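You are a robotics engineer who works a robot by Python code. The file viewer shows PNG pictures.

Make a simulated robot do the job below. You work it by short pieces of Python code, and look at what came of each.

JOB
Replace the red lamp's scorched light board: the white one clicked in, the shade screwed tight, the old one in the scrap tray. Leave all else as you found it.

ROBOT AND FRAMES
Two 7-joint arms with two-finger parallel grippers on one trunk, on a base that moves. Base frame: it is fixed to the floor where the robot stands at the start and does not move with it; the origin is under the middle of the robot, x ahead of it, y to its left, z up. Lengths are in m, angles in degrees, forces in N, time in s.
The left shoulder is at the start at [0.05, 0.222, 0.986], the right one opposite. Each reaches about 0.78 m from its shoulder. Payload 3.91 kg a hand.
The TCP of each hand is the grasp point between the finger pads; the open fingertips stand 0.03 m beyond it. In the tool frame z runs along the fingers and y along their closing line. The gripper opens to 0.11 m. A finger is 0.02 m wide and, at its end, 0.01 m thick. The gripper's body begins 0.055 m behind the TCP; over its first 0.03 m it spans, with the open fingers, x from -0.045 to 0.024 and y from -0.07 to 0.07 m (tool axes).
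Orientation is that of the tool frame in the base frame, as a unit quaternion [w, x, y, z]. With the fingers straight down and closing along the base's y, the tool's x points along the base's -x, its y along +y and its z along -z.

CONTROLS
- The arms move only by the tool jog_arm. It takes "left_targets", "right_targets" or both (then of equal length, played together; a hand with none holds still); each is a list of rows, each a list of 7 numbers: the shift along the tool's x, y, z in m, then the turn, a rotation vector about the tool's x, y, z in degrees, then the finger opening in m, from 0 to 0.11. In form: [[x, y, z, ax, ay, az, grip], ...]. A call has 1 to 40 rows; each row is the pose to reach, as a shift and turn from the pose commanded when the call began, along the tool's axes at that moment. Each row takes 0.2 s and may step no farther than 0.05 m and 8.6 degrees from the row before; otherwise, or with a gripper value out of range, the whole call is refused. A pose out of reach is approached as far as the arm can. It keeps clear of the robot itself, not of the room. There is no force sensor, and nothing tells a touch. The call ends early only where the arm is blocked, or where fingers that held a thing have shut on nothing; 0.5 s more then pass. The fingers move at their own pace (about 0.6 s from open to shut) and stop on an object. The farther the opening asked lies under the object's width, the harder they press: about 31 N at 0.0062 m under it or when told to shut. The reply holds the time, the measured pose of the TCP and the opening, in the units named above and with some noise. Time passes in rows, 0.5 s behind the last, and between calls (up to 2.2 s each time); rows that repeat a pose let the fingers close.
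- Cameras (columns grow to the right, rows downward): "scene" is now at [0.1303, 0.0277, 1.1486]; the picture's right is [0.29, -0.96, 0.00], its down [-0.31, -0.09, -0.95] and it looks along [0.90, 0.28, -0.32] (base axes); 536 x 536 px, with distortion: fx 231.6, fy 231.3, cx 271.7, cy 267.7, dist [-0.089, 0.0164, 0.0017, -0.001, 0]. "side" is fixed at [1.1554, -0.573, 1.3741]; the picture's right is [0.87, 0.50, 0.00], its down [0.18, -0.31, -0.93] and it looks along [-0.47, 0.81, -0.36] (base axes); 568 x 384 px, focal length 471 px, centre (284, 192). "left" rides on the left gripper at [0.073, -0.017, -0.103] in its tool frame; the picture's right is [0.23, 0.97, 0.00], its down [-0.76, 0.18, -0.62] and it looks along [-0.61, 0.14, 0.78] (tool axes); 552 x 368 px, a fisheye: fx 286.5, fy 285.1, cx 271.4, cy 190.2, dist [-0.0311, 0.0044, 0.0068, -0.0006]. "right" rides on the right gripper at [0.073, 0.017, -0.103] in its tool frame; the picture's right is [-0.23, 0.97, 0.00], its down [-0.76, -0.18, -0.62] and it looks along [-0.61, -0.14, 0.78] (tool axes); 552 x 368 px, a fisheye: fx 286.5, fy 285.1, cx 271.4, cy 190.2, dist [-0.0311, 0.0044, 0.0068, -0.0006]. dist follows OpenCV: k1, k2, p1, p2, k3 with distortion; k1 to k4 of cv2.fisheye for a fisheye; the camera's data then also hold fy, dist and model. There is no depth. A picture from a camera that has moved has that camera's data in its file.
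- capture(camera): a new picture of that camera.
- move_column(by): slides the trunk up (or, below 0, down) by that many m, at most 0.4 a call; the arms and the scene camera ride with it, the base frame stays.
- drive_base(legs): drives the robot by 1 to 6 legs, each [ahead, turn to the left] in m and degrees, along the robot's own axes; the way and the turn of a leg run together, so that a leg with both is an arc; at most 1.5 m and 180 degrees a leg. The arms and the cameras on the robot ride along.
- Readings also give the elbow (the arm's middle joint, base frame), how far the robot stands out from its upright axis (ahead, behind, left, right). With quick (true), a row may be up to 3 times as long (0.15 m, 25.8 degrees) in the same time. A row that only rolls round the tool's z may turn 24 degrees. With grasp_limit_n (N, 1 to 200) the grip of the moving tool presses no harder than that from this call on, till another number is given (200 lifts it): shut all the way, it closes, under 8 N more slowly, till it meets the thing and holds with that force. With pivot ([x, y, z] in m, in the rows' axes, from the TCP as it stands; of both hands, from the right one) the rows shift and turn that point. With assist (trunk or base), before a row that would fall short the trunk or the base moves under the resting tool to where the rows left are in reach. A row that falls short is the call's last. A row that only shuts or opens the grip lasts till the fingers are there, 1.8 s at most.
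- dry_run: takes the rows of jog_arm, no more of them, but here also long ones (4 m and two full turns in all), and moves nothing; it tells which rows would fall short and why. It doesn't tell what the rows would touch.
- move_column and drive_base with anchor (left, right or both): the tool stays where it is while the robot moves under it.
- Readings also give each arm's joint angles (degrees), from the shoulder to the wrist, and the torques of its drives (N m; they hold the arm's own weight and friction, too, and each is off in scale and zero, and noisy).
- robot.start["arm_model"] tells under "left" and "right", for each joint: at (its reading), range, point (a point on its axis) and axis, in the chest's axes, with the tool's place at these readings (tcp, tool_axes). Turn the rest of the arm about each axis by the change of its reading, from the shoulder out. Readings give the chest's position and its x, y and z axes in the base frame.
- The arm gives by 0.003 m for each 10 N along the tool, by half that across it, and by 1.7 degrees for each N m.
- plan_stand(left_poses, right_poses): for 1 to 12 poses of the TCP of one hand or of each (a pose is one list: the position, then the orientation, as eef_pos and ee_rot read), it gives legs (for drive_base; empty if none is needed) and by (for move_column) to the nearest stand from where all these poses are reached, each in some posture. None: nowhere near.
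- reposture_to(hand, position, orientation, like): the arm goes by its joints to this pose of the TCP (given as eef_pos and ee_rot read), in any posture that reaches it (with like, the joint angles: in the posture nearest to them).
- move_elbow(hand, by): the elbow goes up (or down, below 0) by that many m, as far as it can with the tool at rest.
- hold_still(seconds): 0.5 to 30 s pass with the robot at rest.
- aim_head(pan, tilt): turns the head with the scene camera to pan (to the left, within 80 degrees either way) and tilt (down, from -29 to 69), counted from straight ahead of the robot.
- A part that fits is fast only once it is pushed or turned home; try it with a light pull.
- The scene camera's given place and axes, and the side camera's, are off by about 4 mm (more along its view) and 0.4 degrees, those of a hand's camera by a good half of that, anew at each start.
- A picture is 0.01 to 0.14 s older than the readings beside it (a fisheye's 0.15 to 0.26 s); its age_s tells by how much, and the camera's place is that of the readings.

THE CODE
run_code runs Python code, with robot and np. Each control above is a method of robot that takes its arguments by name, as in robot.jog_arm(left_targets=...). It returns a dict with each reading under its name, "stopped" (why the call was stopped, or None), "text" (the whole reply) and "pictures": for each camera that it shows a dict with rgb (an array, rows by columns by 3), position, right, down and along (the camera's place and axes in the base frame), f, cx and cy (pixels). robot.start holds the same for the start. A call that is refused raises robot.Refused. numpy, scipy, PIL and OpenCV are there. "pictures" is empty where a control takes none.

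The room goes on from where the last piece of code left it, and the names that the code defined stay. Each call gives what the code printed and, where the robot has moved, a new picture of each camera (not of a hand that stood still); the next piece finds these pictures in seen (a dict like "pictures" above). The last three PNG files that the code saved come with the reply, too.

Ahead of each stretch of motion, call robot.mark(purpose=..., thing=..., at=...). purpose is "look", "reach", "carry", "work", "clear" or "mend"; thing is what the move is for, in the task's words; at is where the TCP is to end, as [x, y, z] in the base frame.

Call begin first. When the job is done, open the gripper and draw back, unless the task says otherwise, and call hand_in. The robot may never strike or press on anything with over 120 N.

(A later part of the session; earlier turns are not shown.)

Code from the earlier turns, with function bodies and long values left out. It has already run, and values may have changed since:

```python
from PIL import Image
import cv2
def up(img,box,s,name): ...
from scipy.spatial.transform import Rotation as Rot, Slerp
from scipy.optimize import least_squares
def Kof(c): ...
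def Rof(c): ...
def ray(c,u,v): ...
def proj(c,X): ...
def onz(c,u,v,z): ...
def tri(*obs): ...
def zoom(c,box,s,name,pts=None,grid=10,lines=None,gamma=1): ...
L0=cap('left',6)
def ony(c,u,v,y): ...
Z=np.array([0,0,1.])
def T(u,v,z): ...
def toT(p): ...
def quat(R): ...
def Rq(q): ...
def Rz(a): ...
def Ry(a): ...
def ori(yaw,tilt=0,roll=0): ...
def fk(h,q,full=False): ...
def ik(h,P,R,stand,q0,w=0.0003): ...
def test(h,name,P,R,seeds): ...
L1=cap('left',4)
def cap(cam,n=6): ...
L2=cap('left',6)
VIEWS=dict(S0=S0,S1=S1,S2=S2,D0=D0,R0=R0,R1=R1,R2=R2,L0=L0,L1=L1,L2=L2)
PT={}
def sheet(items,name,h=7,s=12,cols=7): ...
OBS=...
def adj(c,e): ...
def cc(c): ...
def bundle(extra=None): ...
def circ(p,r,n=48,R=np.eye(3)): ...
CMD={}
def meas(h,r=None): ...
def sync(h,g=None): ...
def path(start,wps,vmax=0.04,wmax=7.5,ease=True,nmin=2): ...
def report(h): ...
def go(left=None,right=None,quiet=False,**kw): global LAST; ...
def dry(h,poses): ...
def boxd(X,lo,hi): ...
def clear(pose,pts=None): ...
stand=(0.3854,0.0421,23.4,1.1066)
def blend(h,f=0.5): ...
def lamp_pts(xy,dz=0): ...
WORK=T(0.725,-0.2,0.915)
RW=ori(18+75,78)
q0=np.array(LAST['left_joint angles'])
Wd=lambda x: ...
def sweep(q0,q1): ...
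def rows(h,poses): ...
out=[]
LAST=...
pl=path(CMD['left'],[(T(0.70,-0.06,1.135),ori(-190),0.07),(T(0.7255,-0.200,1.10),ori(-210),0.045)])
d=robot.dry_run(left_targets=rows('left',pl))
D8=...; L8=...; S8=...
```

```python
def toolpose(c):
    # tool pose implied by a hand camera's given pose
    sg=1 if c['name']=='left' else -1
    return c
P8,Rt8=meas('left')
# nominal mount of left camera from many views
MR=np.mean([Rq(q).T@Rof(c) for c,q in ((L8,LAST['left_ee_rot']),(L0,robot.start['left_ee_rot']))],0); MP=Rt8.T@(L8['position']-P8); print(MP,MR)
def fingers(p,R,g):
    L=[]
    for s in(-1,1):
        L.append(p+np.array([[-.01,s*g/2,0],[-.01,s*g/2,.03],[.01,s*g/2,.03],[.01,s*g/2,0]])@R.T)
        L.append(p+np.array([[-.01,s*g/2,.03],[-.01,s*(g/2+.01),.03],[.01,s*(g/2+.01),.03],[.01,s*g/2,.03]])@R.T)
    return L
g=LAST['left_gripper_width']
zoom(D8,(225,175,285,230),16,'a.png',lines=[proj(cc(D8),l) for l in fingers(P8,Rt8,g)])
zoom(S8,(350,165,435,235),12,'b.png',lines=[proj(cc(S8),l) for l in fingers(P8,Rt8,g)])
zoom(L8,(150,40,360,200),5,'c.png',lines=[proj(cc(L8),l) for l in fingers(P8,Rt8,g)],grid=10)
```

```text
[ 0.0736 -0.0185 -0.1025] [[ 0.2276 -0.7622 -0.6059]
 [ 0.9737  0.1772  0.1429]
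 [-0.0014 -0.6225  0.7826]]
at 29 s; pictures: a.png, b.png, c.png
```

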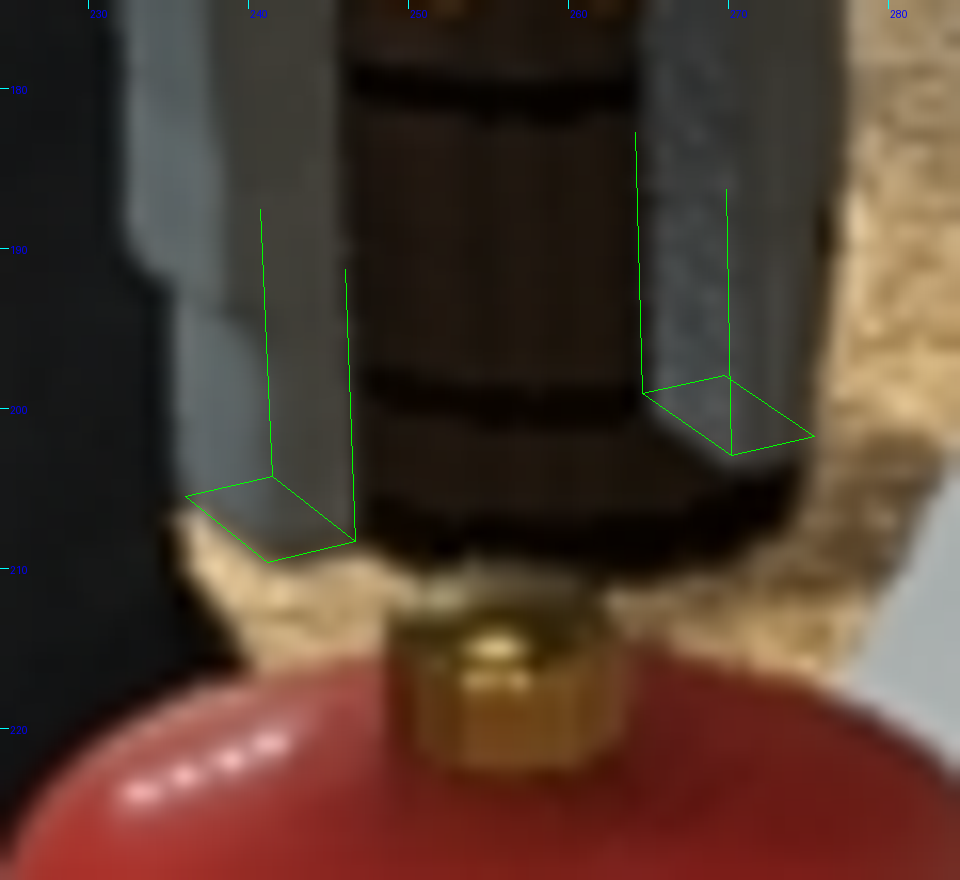

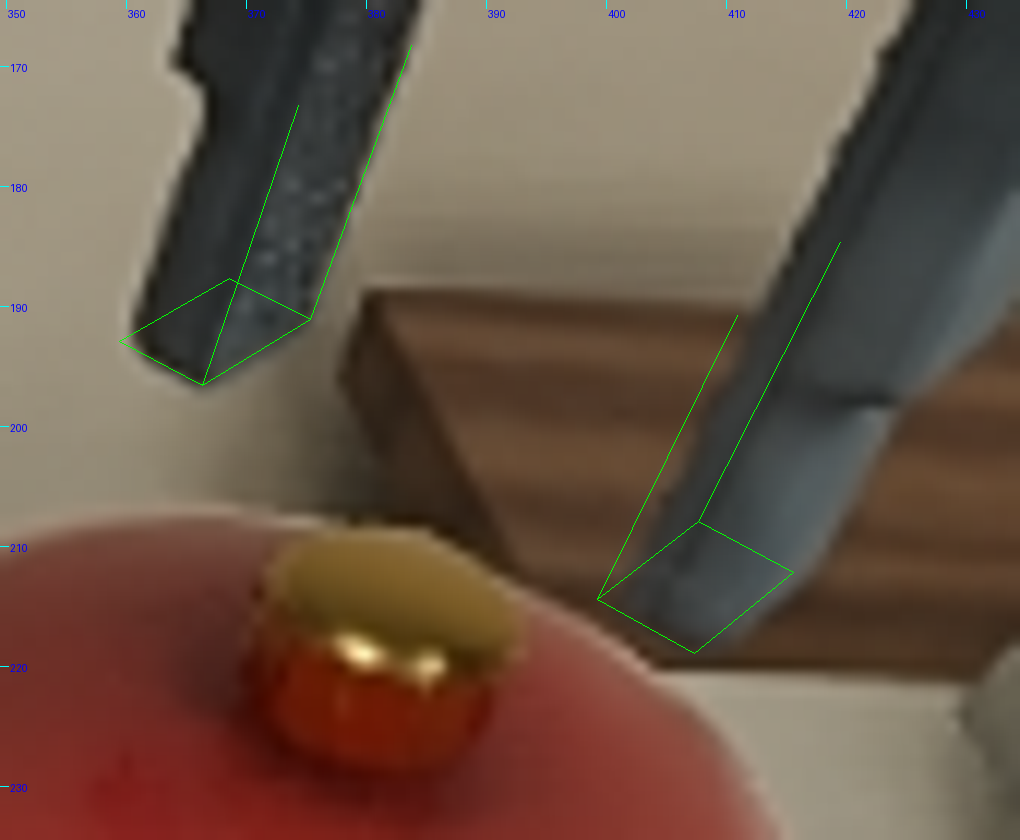

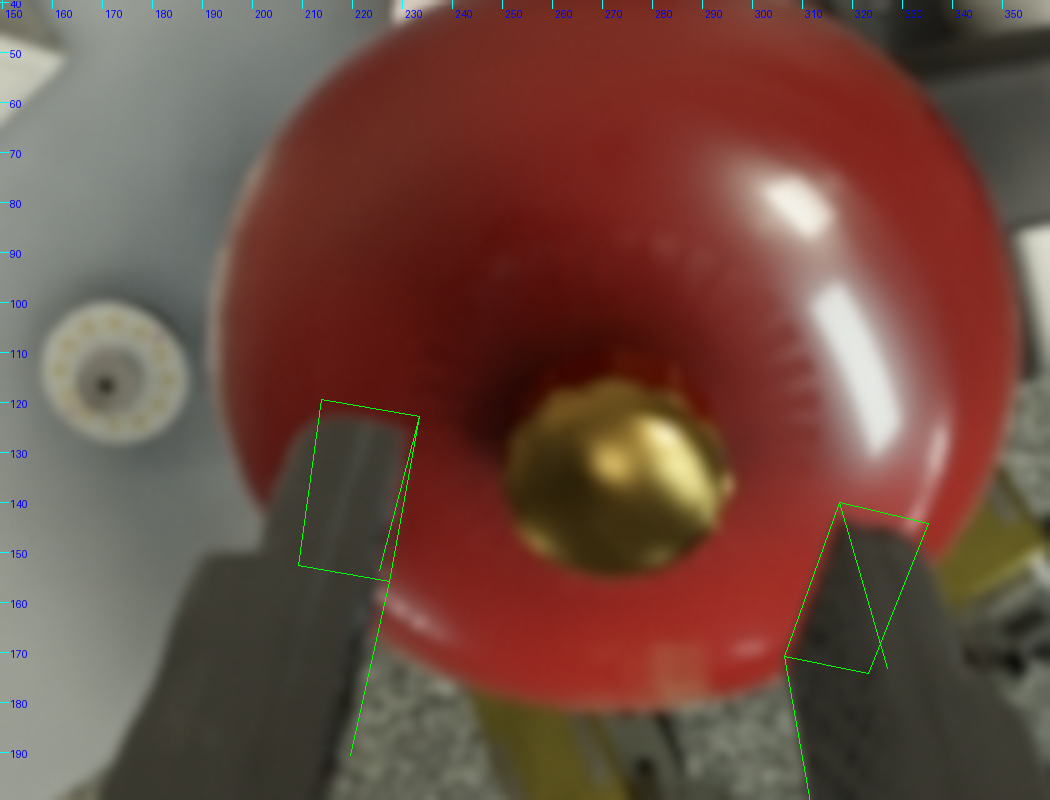

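```python
def orth(R):
    u,s,vt=np.linalg.svd(R); return u@vt
Rr=np.array([[ -0.2285,0.9735,0],[-0.7607,-0.1785,-0.624],[-0.6075,-0.1426,0.7814]]).T
MRl=orth(np.array([[0.2285,0.9735,0],[-0.7607,0.1785,-0.624],[-0.6075,0.1426,0.7814]]).T); MRr=orth(Rr)
for n,c,r_ in (('L0',L0,robot.start),('L8',L8,LAST)):
    R=orth(Rof(c))@MRl.T; print(n,R.T@(c['position']-np.array(r_['left_eef_pos'])),Rot.from_matrix(R.T@Rq(r_['left_ee_rot'])).as_rotvec(degrees=True))
R=orth(Rof(L8))@MRl.T; print('vs cmd',R.T@(L8['position']-CMD['left'][0]),Rot.from_matrix(CMD['left'][1].T@R).as_rotvec(degrees=True))
for n,c,p in (('L1',L1,[0.3315,0.2291,1.3613]),('L2',L2,[0.5974,0.3853,1.3615]),('Ls',robot.start['pictures']['left'],robot.start['left_eef_pos']),('Lseen',seen['left'],LAST['left_eef_pos'])):
    R=orth(Rof(c))@MRl.T; print(n,R.T@(c['position']-np.array(p)))
print(LAST['pictures'].keys()); print([LAST['pictures'][k]['position'] for k in LAST['pictures']],seen['left']['position'],L8['position'],S8['position'])
print(robot.capture(camera='left').keys())
```

```text
L0 [ 0.0721 -0.0181 -0.1024] [-0.0529 -0.07    0.0088]
L8 [ 0.0738 -0.0184 -0.1023] [ 0.167  -0.1768 -0.1077]
vs cmd [ 0.075  -0.0172 -0.1039] [ 0.1351 -0.0232  0.1258]
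L1 [ 0.0716 -0.0168 -0.1042]
L2 [ 0.0715 -0.0173 -0.1031]
Ls [ 0.0721 -0.0181 -0.1024]
Lseen [ 0.0738 -0.0184 -0.1023]
dict_keys([])
[] [0.8252 0.011  1.2039] [0.8252 0.011  1.2039] [0.4946 0.084  1.2202]
dict_keys(['stopped', 'text', 'taken', 'pictures'])
at 29 s; pictures: none, as the robot has not moved
```

```python
MPl=np.array([0.0728,-0.0171,-0.103]); MPr=np.array([0.0728,0.0171,-0.103])
def tcp_of(c):
    M,P=(MRl,MPl) if c['name']=='left' else (MRr,MPr)
    R=orth(Rof(c))@M.T; return c['position']-R@P,R
def darkc(c,u,v,r=3):
    g=c['rgb'].astype(float).mean(2); x0,y0=int(round(u)),int(round(v))
    w=g[y0-r:y0+r+1,x0-r:x0+r+1]; j,i=np.unravel_index(w.argmin(),w.shape); x0+=i-r;y0+=j-r
    w=g[y0-r:y0+r+1,x0-r:x0+r+1]; w=np.maximum((np.median(w)*0.7+w.min()*0.3)-w,0); yy,xx=np.mgrid[-r:r+1,-r:r+1]
    return (x0+(w*xx).sum()/w.sum(),y0+(w*yy).sum()/w.sum())
VIEWS.update(S8=S8,D8=D8,L8=L8)
for k in ('S3','R3','L3','S8','L8'):
    pr=proj(cc(VIEWS[k]),PT['hole'])[0]; OBS['hole'][k]=darkc(VIEWS[k],*pr); print(k,pr,np.round(OBS['hole'][k],2))
OBS['cbr']['L8']=(162.8,50.8)
OBS['kt8']=dict(L8=(272.8,135.3),S8=(381.8,214.6),D8=(256.2,212.8)); PT['kt8']=np.array([WORK[0],WORK[1],1.054])
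bundle()
print('tcp cam',toT(tcp_of(L8)[0]),'read',toT(P8),'cmd',toT(CMD['left'][0]))
print(toT(tri(*[(cc(VIEWS[k]),)+uv for k,uv in OBS['kt8'].items()])[0]))
p,R=tcp_of(L8)
zoom(D8,(225,175,285,230),10,'a.png',lines=[proj(cc(D8),l) for l in fingers(p,R,g)+[circ(PT['kt8'],0.0125)]])
zoom(S8,(350,165,435,235),8,'b.png',lines=[proj(cc(S8),l) for l in fingers(p,R,g)+[circ(PT['kt8'],0.0125),circ(PT['kt8']-0.012*Z,0.0125)]])
zoom(L8,(190,100,350,200),5,'c.png',lines=[proj(cc(L8),l) for l in fingers(p,R,g)+[circ(PT['kt8'],0.0125)]],grid=10)
```

```text
S3 [239.234  317.7004] [239.38 317.76]
R3 [324.9994  11.2886] [324.63  10.72]
L3 [190.0453  31.6088] [189.57  31.64]
S8 [239.2236 317.624 ] [239.47 317.73]
L8 [170.2417 115.3938] [170.64 116.77]
rms px 0.17443711358936967
scene [-0.06 -0.11 -4.66  0.02 -0.06 -0.15]
side [-0.24  0.07 -5.98 -0.33  0.02  0.29]
left [ 0.31 -1.16  2.88  0.03  0.11  0.11]
right [ 0.16 -0.45 -4.14  0.05  0.16  0.05]
hole [0.6968 0.2319 0.7617] [0.7343 0.0052 0.7617]
cbr [0.8079 0.201  0.7436] [ 0.8305 -0.0584  0.7436]
cbl [0.6764 0.6002 0.7447] [0.8288 0.3618 0.7447]
ctr [0.9521 0.2483 1.0039] [ 0.9822 -0.0581  1.0039]
ctl [0.82   0.6478 1.0046] [0.98   0.3627 1.0046]
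knobc [1.0859 0.2928 1.0473] [ 1.1232 -0.0571  1.0473]
kt8 [0.7514 0.0323 1.0546] [ 0.7246 -0.2014  1.0546]
tcp cam [ 0.727  -0.2016  1.1009] read [ 0.7254 -0.2016  1.1016] cmd [ 0.7255 -0.2     1.1   ]
[ 0.7245 -0.2013  1.0547]
at 29 s; pictures: a.png, b.png, c.png
```

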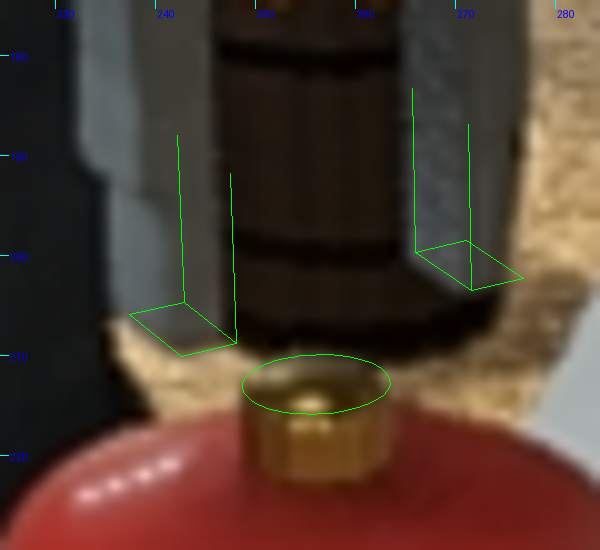

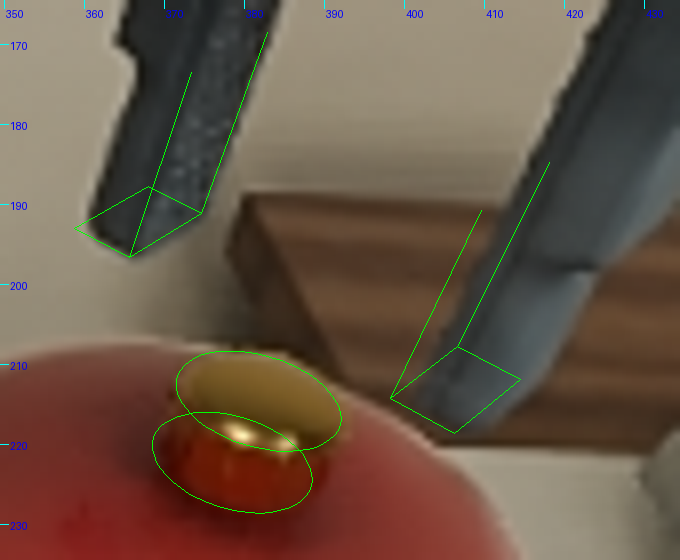

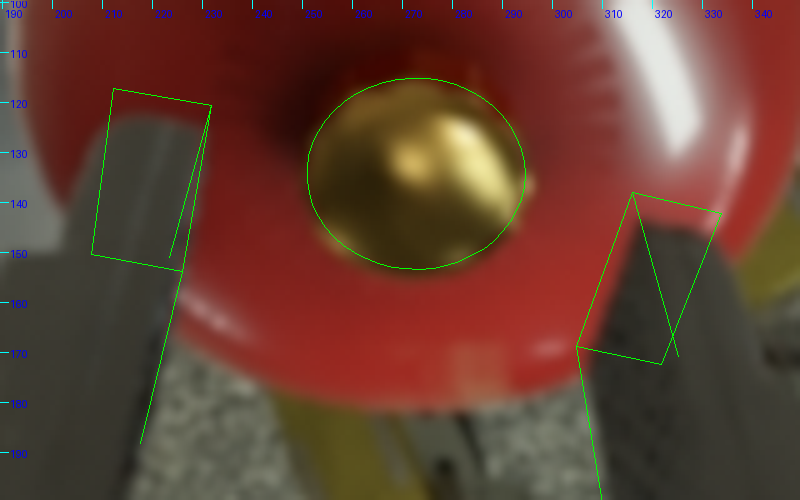

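```python
KN=T(0.7252,-0.1997,1.0732)
robot.mark(purpose='reach',thing='shade',at=[float(x) for x in KN])
go(left=path(CMD['left'],[(KN,ori(-210),0.036)],vmax=0.015)+[(KN,ori(-210),0.0)]); report('right')
def look3(n=4):
    return cap('scene',n),cap('side',n),cap('left',n)
def show3(S,D,L,lines=None,sb=(320,170,440,280),db=(215,180,305,260),lb=(150,30,400,250)):
    f=lambda c:None if lines is None else [proj(cc(c),l) for l in lines]
    zoom(D,db,10,'a.png',lines=f(D)); zoom(S,sb,8,'b.png',lines=f(S)); zoom(L,lb,4,'c.png',lines=f(L),grid=20)
S9,D9,L9=look3(); show3(S9,D9,L9)
```

```text
t 30.7 chest [0.3848, 0.0429, 1.1056]
left T [ 0.7257 -0.199   1.0726] err mm [ 0.5  0.7 -0.6] rot err [0.   0.   0.02] grip 0.0238 
   q [114.4, -13.8, -84.9, 72.5, 113.0, -96.0, -144.8] tau [11.31, 4.49, 3.77, -2.99, -0.48, -0.31, 0.02] elbow [0.67 0.08 1.23]
right T [ 0.7253 -0.1995  0.9154] err mm [0.3 0.5 2.9] rot err [ 0.01  0.29 -0.02] grip 0.017 
   q [63.3, 84.6, -98.3, 129.7, 5.6, 21.3, 52.7] tau [3.98, 3.5, 2.7, 2.38, -0.26, 0.25, 0.11] elbow [ 0.52 -0.59  1.08]
at 31 s; pictures: scene, left, side, a.png, b.png, c.png
```

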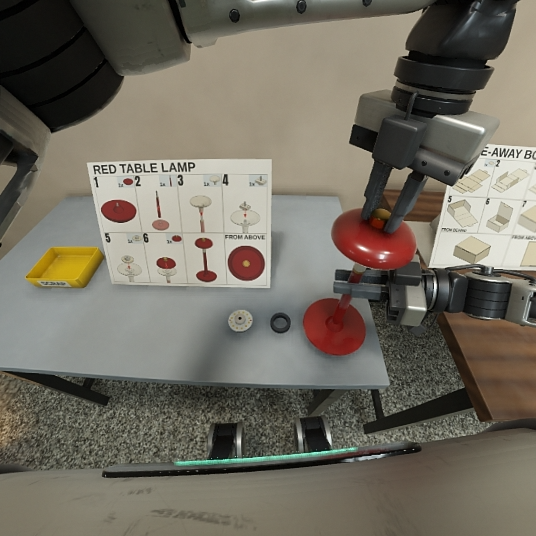

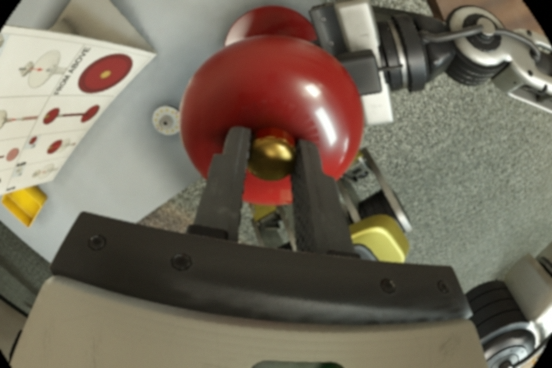

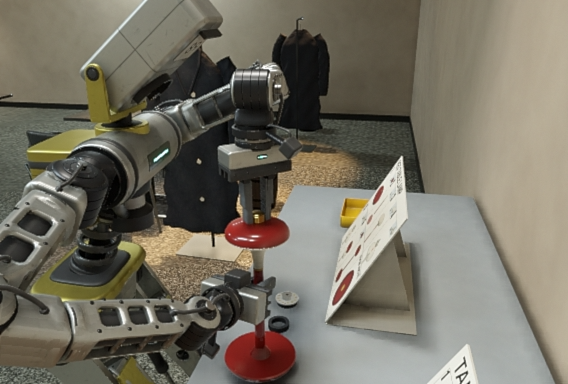

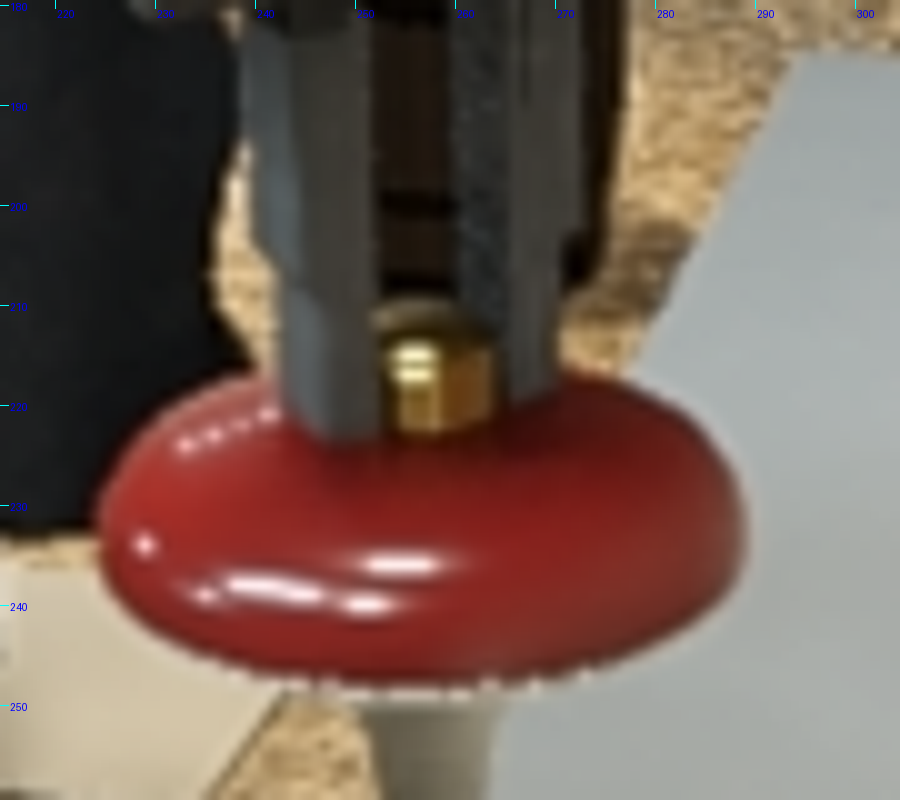

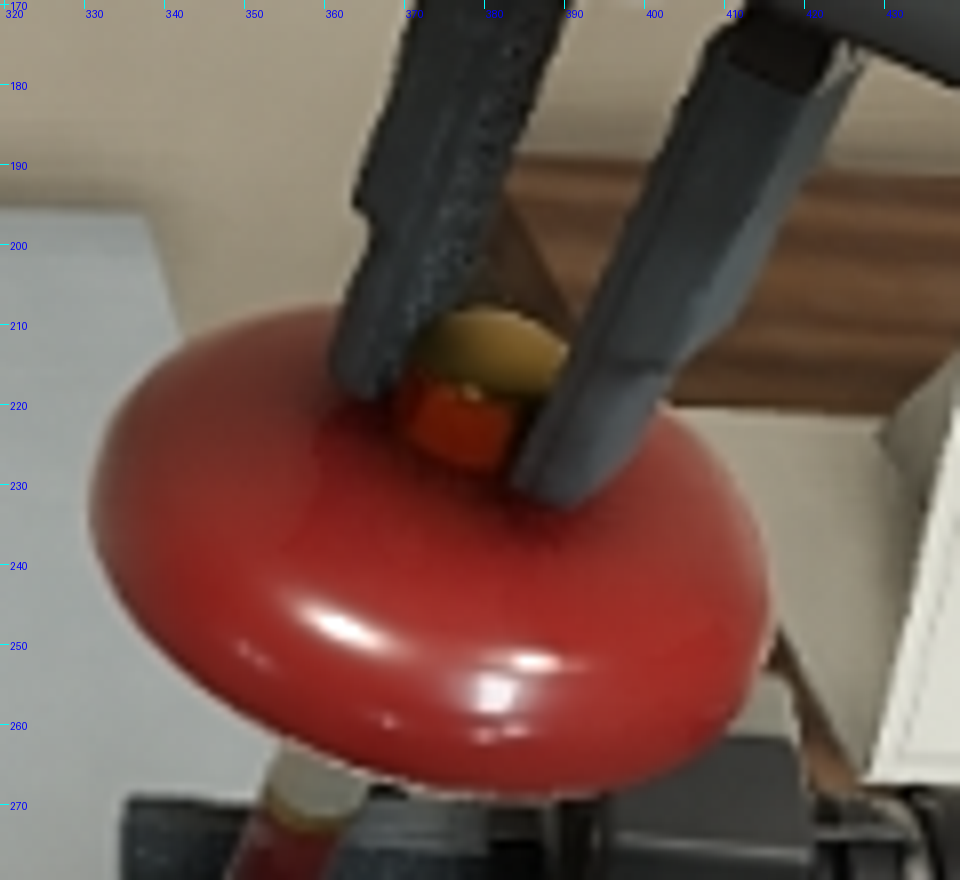

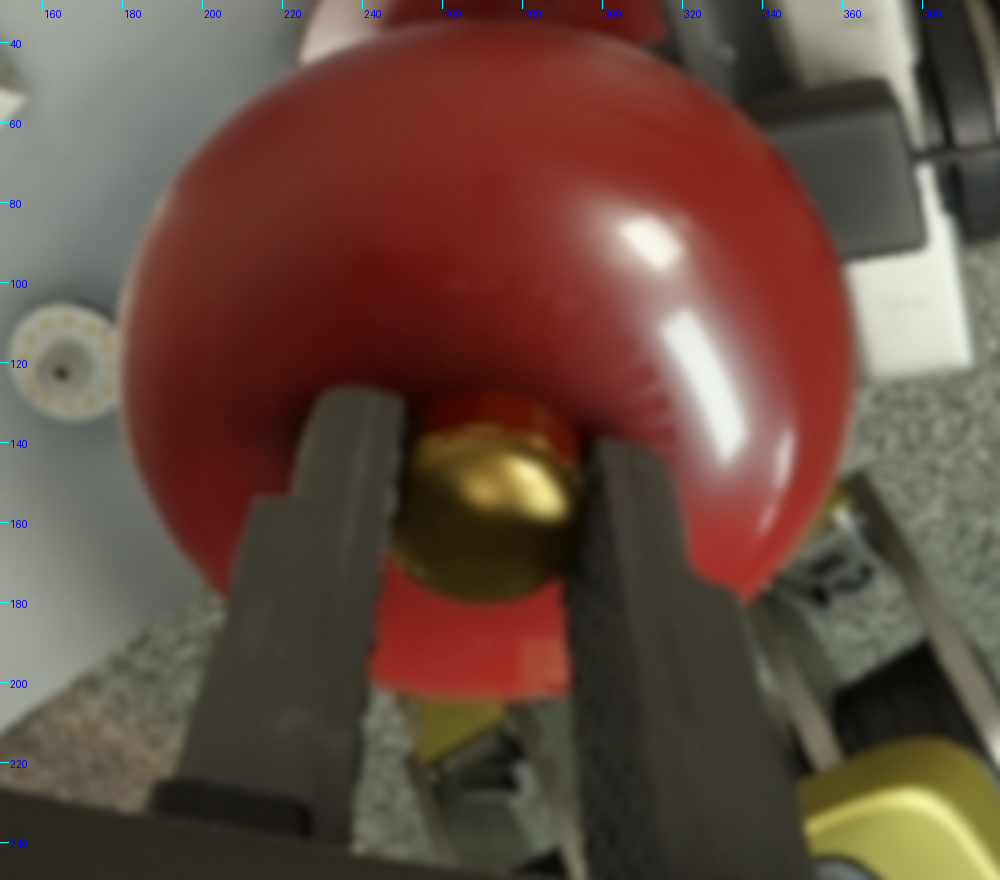

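```python
def roll(p0,p1,y0,y1,g0,g1=None,step=22,first=(6,14)):
    g1=g0 if g1 is None else g1
    tot=abs(y1-y0); n=1
    while True:
        w=np.full(n,float(step))
        for i,f in enumerate(first):
            if i<n: w[i]=min(w[i],f); w[-1-i]=min(w[-1-i],f)
        if w.sum()>=tot: break
        n+=1
    s=np.cumsum(w)/w.sum()
    return [(p0+(p1-p0)*x,ori(y0+(y1-y0)*x),g0+(g1-g0)*x) for x in s]
KN1=T(0.7245,-0.2005,1.0734)
robot.mark(purpose='work',thing='shade',at=[float(x) for x in KN1])
go(left=roll(KN,KN1,-210,-150,0.0,step=12,first=(4,8))); report('right')
```

```text
t 32.7 chest [0.3848, 0.0429, 1.1059]
left T [ 0.7253 -0.2009  1.0729] err mm [ 0.8 -0.4 -0.5] rot err [0.11 0.03 0.2 ] grip 0.0238 
   q [119.0, -13.9, -90.0, 72.3, 119.0, -92.0, -86.8] tau [11.95, 4.86, 3.91, -3.93, -0.49, -0.03, 0.03] elbow [0.66 0.08 1.25]
right T [ 0.725  -0.1998  0.9153] err mm [0.  0.2 2.8] rot err [ 0.07 -0.   -0.08] grip 0.017 
   q [63.2, 84.6, -98.3, 129.6, 5.9, 21.5, 52.2] tau [3.33, 4.06, 3.77, 2.42, -0.05, 0.25, 0.08] elbow [ 0.52 -0.59  1.08]
at 33 s; pictures: scene, left, side
```

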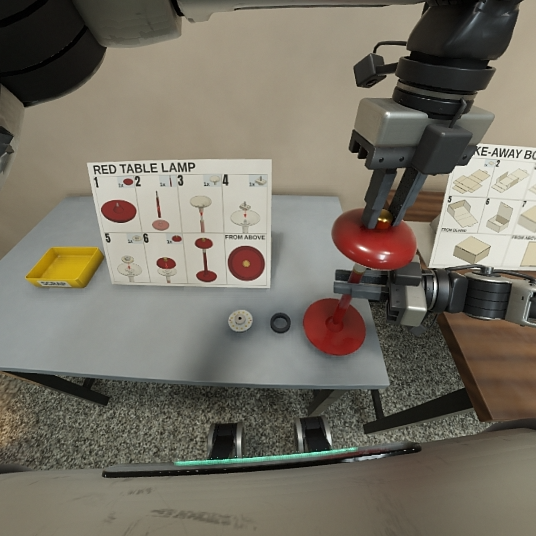

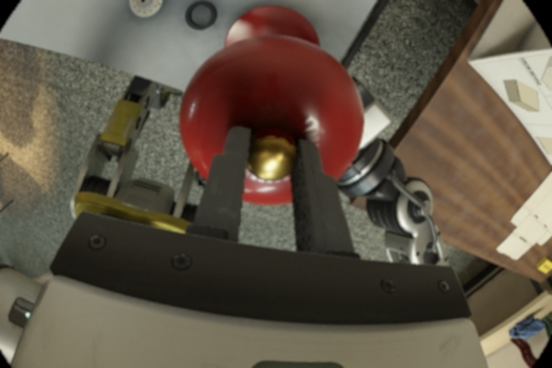

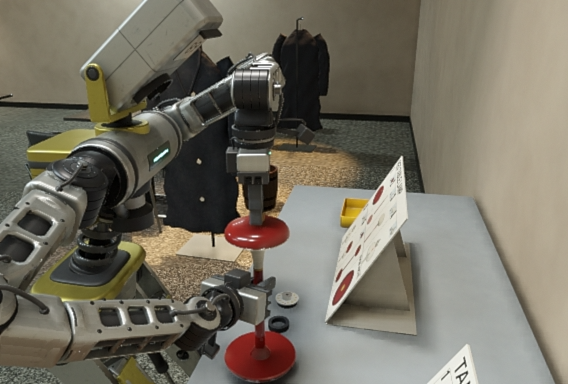

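```python
S10,D10,L10=look3()
pl=roll(KN1,KN1+0.001*Z,-150,98,0.0)
d=robot.dry_run(left_targets=rows('left',pl)); print(d['text'])
if d['text'].startswith('every row'):
    go(left=pl); report('right')
    S11,D11,L11=look3(); show3(S11,D11,L11)
```

```text
every row is in reach
t 35.9 chest [0.3845, 0.0415, 1.1056]
left T [ 0.7254 -0.199   1.0744] err mm [0.9 1.5 0. ] rot err [-0.01  0.16  0.13] grip 0.0238 
   q [133.5, -15.6, -106.2, 72.4, 139.3, -80.5, 151.8] tau [11.7, 5.89, 3.58, -6.53, 0.02, 0.01, 0.05] elbow [0.63 0.07 1.29]
right T [ 0.725  -0.1993  0.9157] err mm [-0.   0.7  3.2] rot err [ 0.01  0.06 -0.03] grip 0.017 
   q [63.3, 84.7, -98.2, 129.7, 5.8, 21.5, 52.4] tau [4.01, 3.7, 3.38, 2.36, -0.02, 0.17, 0.12] elbow [ 0.52 -0.58  1.08]
at 36 s; pictures: scene, left, side, a.png, b.png, c.png
```

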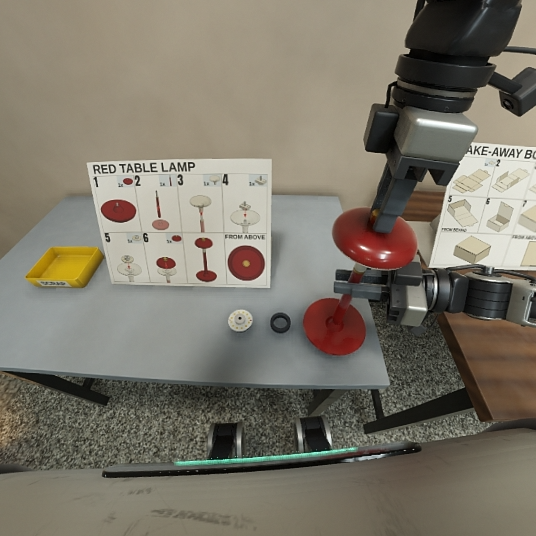

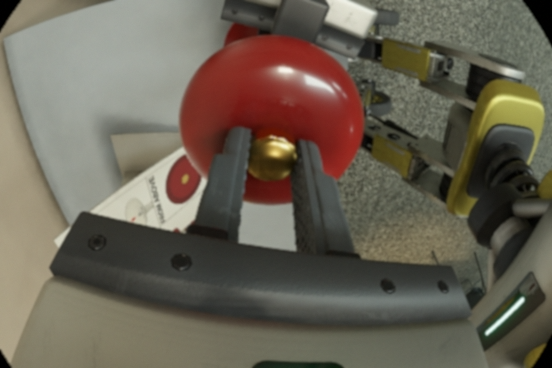

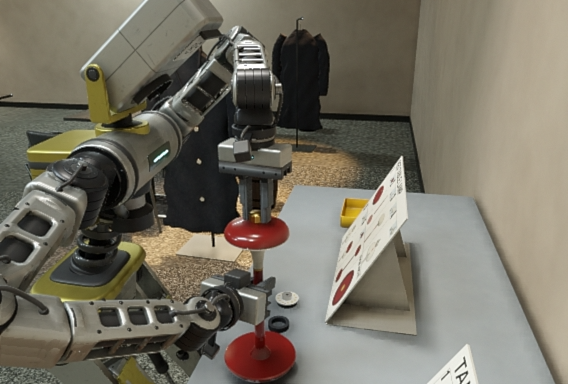

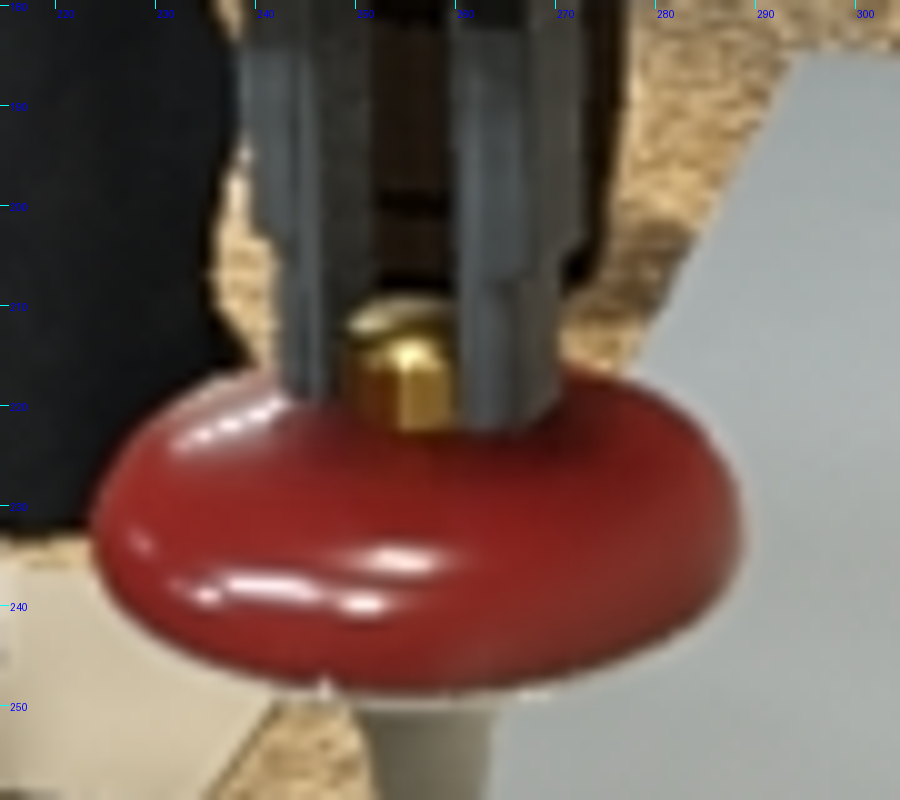

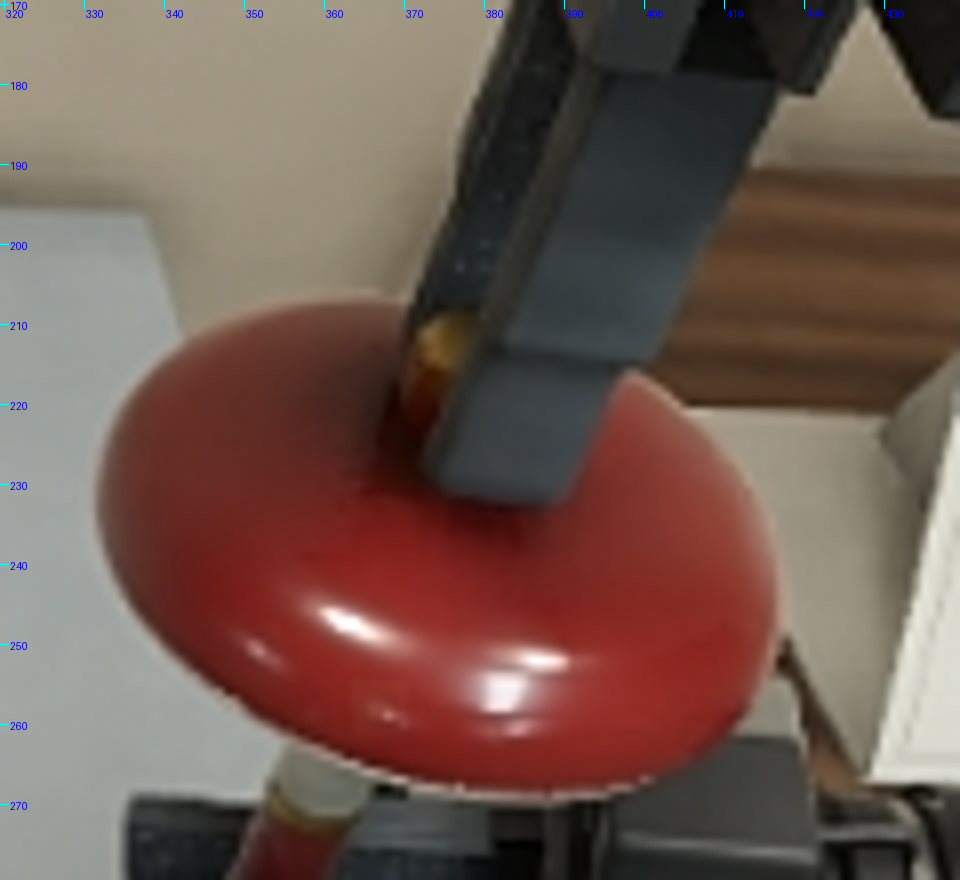

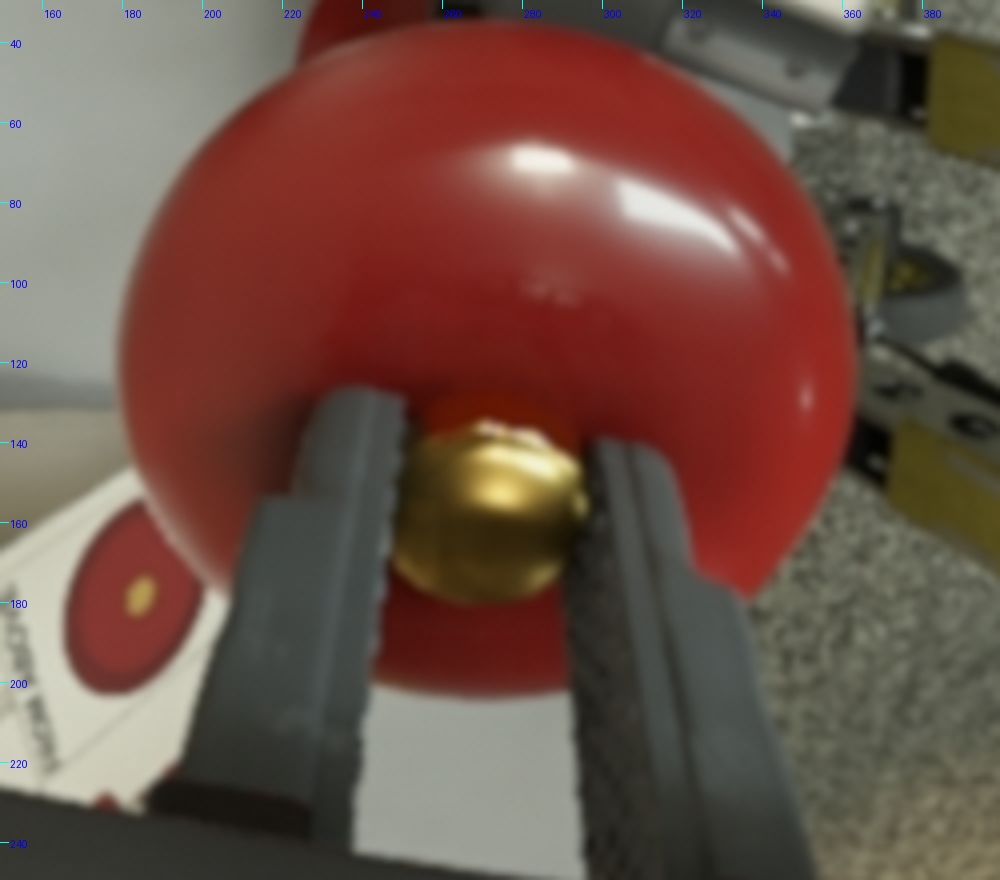

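```python
go(left=[(KN1+0.0035*Z,ori(98),0.0)]); report('right')
S12,D12,L12=look3()
def cmp(cs,box,s,name,gamma=1):
    ims=[]
    for c in cs: zoom(c,box,s,'/tmp/t.png',gamma=gamma); ims.append(Image.open('/tmp/t.png').copy())
    w,h=ims[0].size
    if w>h:
        im=Image.new('RGB',(w,h*len(ims)));[im.paste(x,(0,i*h)) for i,x in enumerate(ims)]
    else:
        im=Image.new('RGB',(w*len(ims),h));[im.paste(x,(i*w,0)) for i,x in enumerate(ims)]
    im.save(name)
def shift(a,b,box):
    x0,y0,x1,y1=box; A=a['rgb'].astype(np.float32); B=b['rgb'].astype(np.float32)
    A=cv2.GaussianBlur(A,(0,0),0.8);B=cv2.GaussianBlur(B,(0,0),0.8); t=A[y0:y1,x0:x1]; t=(t-t.mean((0,1)))/t.std()
    def res(d):
        w=cv2.getRectSubPix(B,(x1-x0,y1-y0),(float((x0+x1-1)/2+d[0]),float((y0+y1-1)/2+d[1]))); return ((w-w.mean((0,1)))/w.std()-t).ravel()
    best=min(((np.sum(res((i,j))**2),i,j) for i in range(-5,6) for j in range(-7,8)))
    s=least_squares(lambda d:res(d-10),np.array(best[1:])+10.01,diff_step=1e-2); return (s.x-10).round(2)
cmp([D8,D11,D12],(215,210,305,275),6,'a.png'); cmp([S8,S11,S12],(320,230,430,285),7,'b.png')
for a,b in ((D8,D11),(D8,D12)): print('shade',shift(a,b,(272,220,292,244)),'collar',shift(a,b,(250,260,266,274)),'base',shift(a,b,(270,335,300,375)))
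for a,b in ((S8,S11),(S8,S12)): print('shade',shift(a,b,(327,208,350,250)),'collar',shift(a,b,(349,268,364,278)),'card',shift(a,b,(240,260,280,295)))
```

```text
t 36.3 chest [0.3847, 0.0416, 1.1056]
left T [ 0.7254 -0.199   1.0744] err mm [ 0.9  1.5 -2.5] rot err [-0.09  0.08  0.13] grip 0.0238 
   q [133.6, -15.6, -106.1, 72.4, 139.3, -80.6, 151.9] tau [13.25, 6.86, 4.66, -7.9, 0.11, -0.14, -0.03] elbow [0.63 0.07 1.29]
right T [ 0.725  -0.1992  0.9157] err mm [0.  0.8 3.2] rot err [-0.06 -0.    0.02] grip 0.017 
   q [63.3, 84.7, -98.2, 129.8, 5.7, 21.5, 52.5] tau [3.89, 3.98, 3.53, 2.19, -0.18, -0.09, 0.15] elbow [ 0.52 -0.58  1.08]
shade [ 0.24 -0.27] collar [ 0.08 -0.14] base [-0.17 -0.02]
shade [ 0.22 -0.3 ] collar [ 0.07 -0.16] base [-0.17 -0.01]
shade [ 0.14 -0.51] collar [ 0.02 -0.13] card [ 0.01 -0.02]
shade [ 0.15 -0.54] collar [-0.09 -0.13] card [-0.01 -0.02]
at 36 s; pictures: scene, side, a.png, t.png, b.png
```

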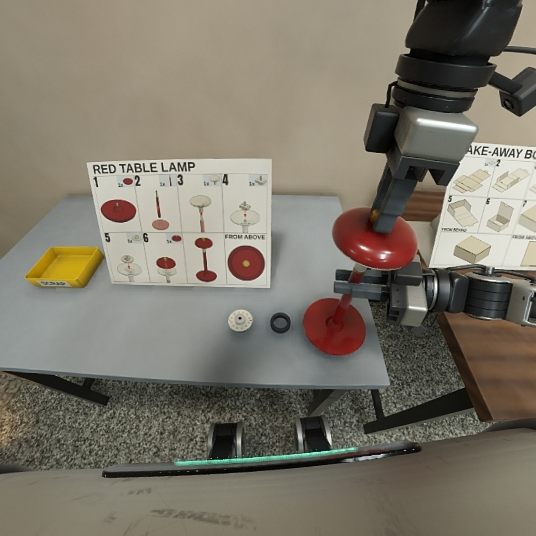

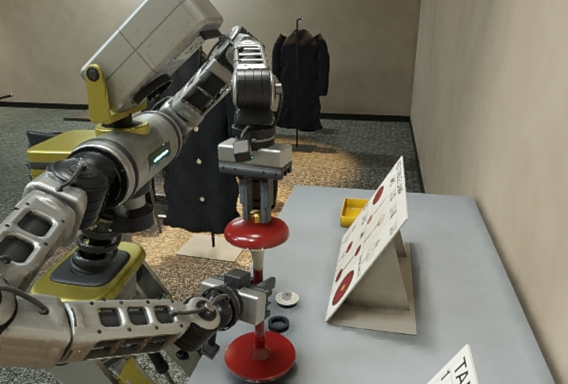

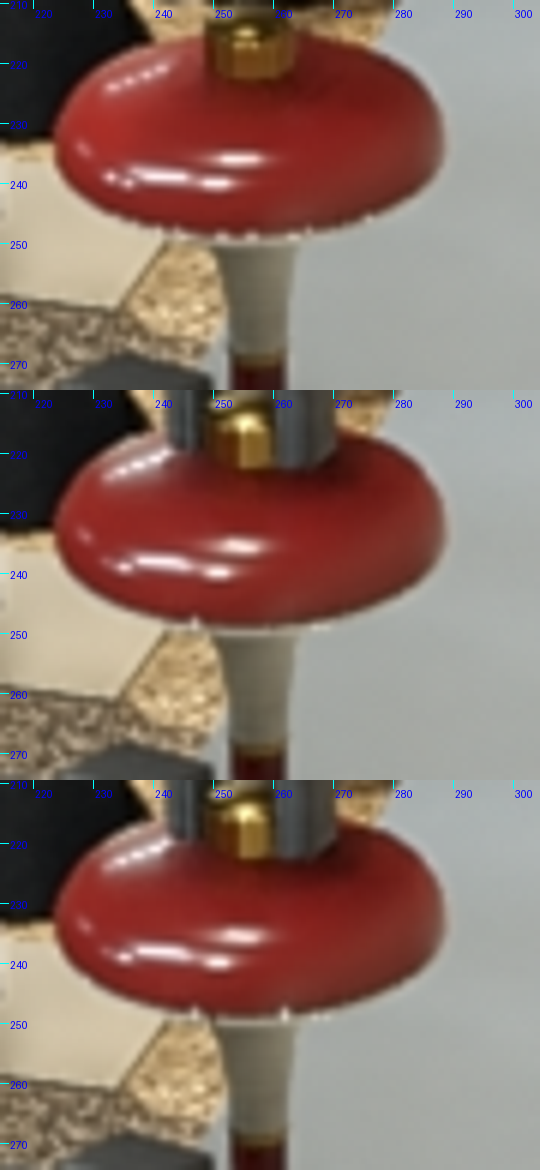

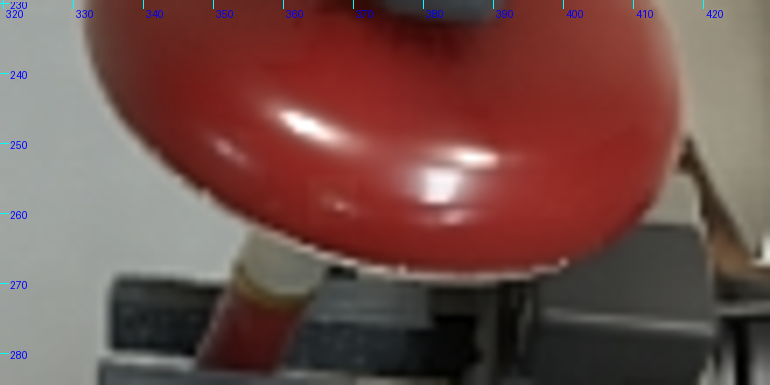

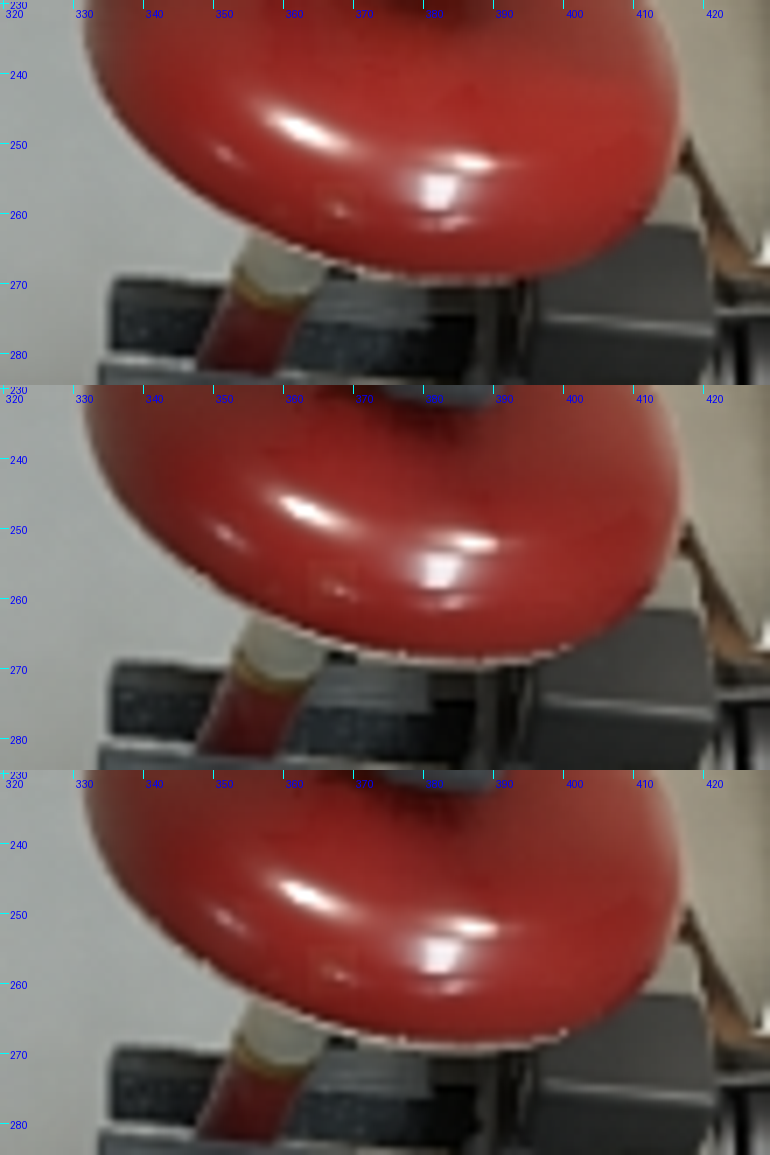

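```python
import io
def zoomim(c,box,s,**k):
    b=io.BytesIO(); b.name='x.png'; zoom(c,box,s,b,**k); b.seek(0); return Image.open(b).copy()
def cmp(cs,box,s,name,gamma=1):
    ims=[zoomim(c,box,s,gamma=gamma) for c in cs]; w,h=ims[0].size
    if w>h:
        im=Image.new('RGB',(w,h*len(ims)));[im.paste(x,(0,i*h)) for i,x in enumerate(ims)]
    else:
        im=Image.new('RGB',(w*len(ims),h));[im.paste(x,(i*w,0)) for i,x in enumerate(ims)]
    im.save(name)
TURN=308
def unscrew():
    global TURN
    p=KN1+Z*(TURN/360*0.0008-0.0002); c=CMD['left']
    pl=[(p,ori(98),0.036)]+roll(p,p,98,-215,0.036,step=23.5,first=(10,))+[(p,ori(-215),0.0)]
    go(left=pl,quiet=True)
    if LAST['stopped']: return
    print('grip',LAST['left_gripper_width'],LAST['left_joint angles'])
    go(left=roll(p,p+0.004*Z,-215,98,0.0,step=23,first=(8,16))); report('right'); TURN+=313
    S,D,L=look3(3)
    print('side shade',shift(D8,D,(272,220,292,244)),'collar',shift(D8,D,(250,260,266,274)),'scene shade',shift(S8,S,(327,208,350,250)),'collar',shift(S8,S,(349,268,364,278)))
    cmp([D8,D],(215,205,305,275),6,'a.png'); cmp([S8,S],(320,200,430,285),6,'b.png')
    return S,D,L
robot.mark(purpose='work',thing='shade',at=[float(x) for x in KN1+0.004*Z])
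S13,D13,L13=unscrew()
```

```text
grip 0.0238 [110.5, -14.8, -80.1, 71.9, 107.7, -100.3, -148.3]
t 44.1 chest [0.3848, 0.0416, 1.1052]
left T [ 0.7243 -0.2011  1.0752] err mm [-0.2 -0.6 -2.7] rot err [-0.1   0.24 -0.35] grip 0.0238 
   q [134.1, -15.8, -106.6, 72.1, 140.2, -80.6, 151.7] tau [13.81, 7.81, 4.34, -8.11, 0.04, -0.03, 0.03] elbow [0.62 0.07 1.29]
right T [ 0.7251 -0.1989  0.9159] err mm [0.1 1.1 3.4] rot err [-0.06  0.22  0.03] grip 0.017 
   q [63.6, 84.7, -98.3, 129.9, 5.1, 21.4, 53.3] tau [3.91, 4.02, 2.67, 1.84, -0.26, -0.14, 0.06] elbow [ 0.52 -0.58  1.08]
side shade [ 0.52 -0.69] collar [ 0.1  -0.43] scene shade [-0.08 -1.09] collar [-0.17 -0.25]
at 44 s; pictures: scene, side, a.png, b.png
```

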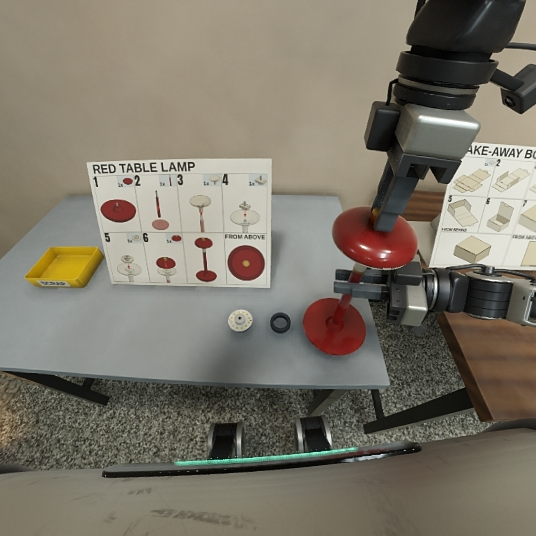

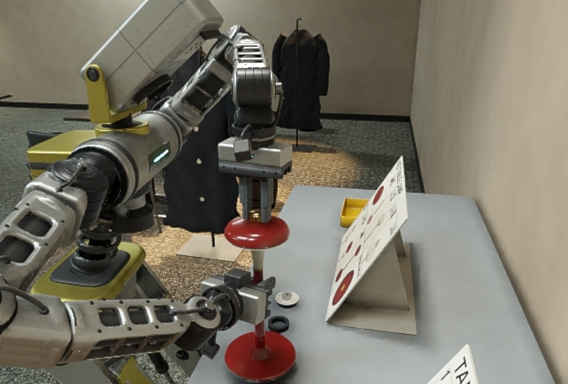

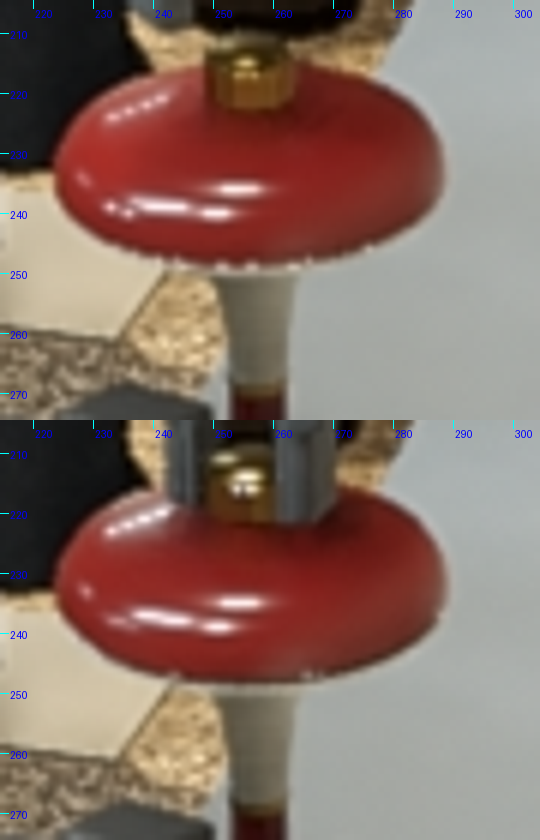

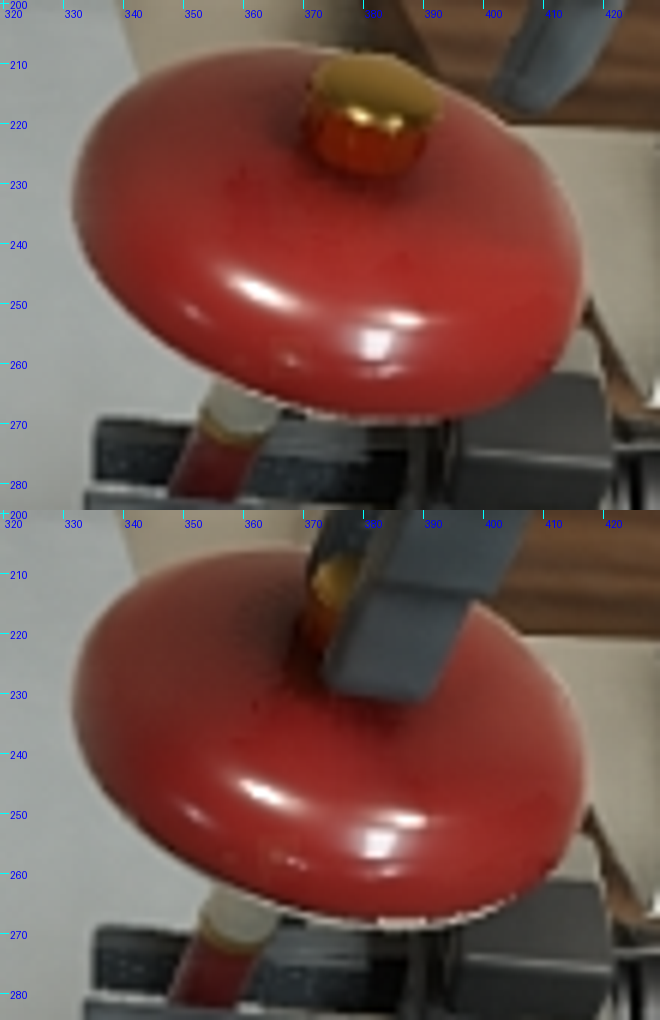

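```python
S14,D14,L14=unscrew()
```

```text
grip 0.0236 [110.3, -14.7, -79.8, 72.1, 107.3, -100.4, -148.4]
t 51.7 chest [0.3852, 0.0419, 1.1064]
left T [ 0.726  -0.2002  1.0754] err mm [ 1.5  0.3 -3.2] rot err [-0.17  0.15 -0.11] grip 0.0236 
   q [134.1, -15.8, -106.7, 72.0, 140.3, -80.6, 151.5] tau [12.78, 6.88, 3.43, -7.96, -0.03, -0.03, 0.01] elbow [0.62 0.07 1.3 ]
right T [ 0.7253 -0.1992  0.9158] err mm [0.3 0.8 3.3] rot err [-0.11  0.17 -0.04] grip 0.017 
   q [63.4, 84.7, -98.3, 129.8, 5.4, 21.3, 52.9] tau [3.87, 3.25, 2.76, 1.99, -0.32, 0.06, 0.05] elbow [ 0.52 -0.59  1.08]
side shade [ 0.67 -0.79] collar [ 0.12 -0.34] scene shade [-0.21 -0.81] collar [-0.18 -0.14]
at 52 s; pictures: scene, side, a.png, b.png
```

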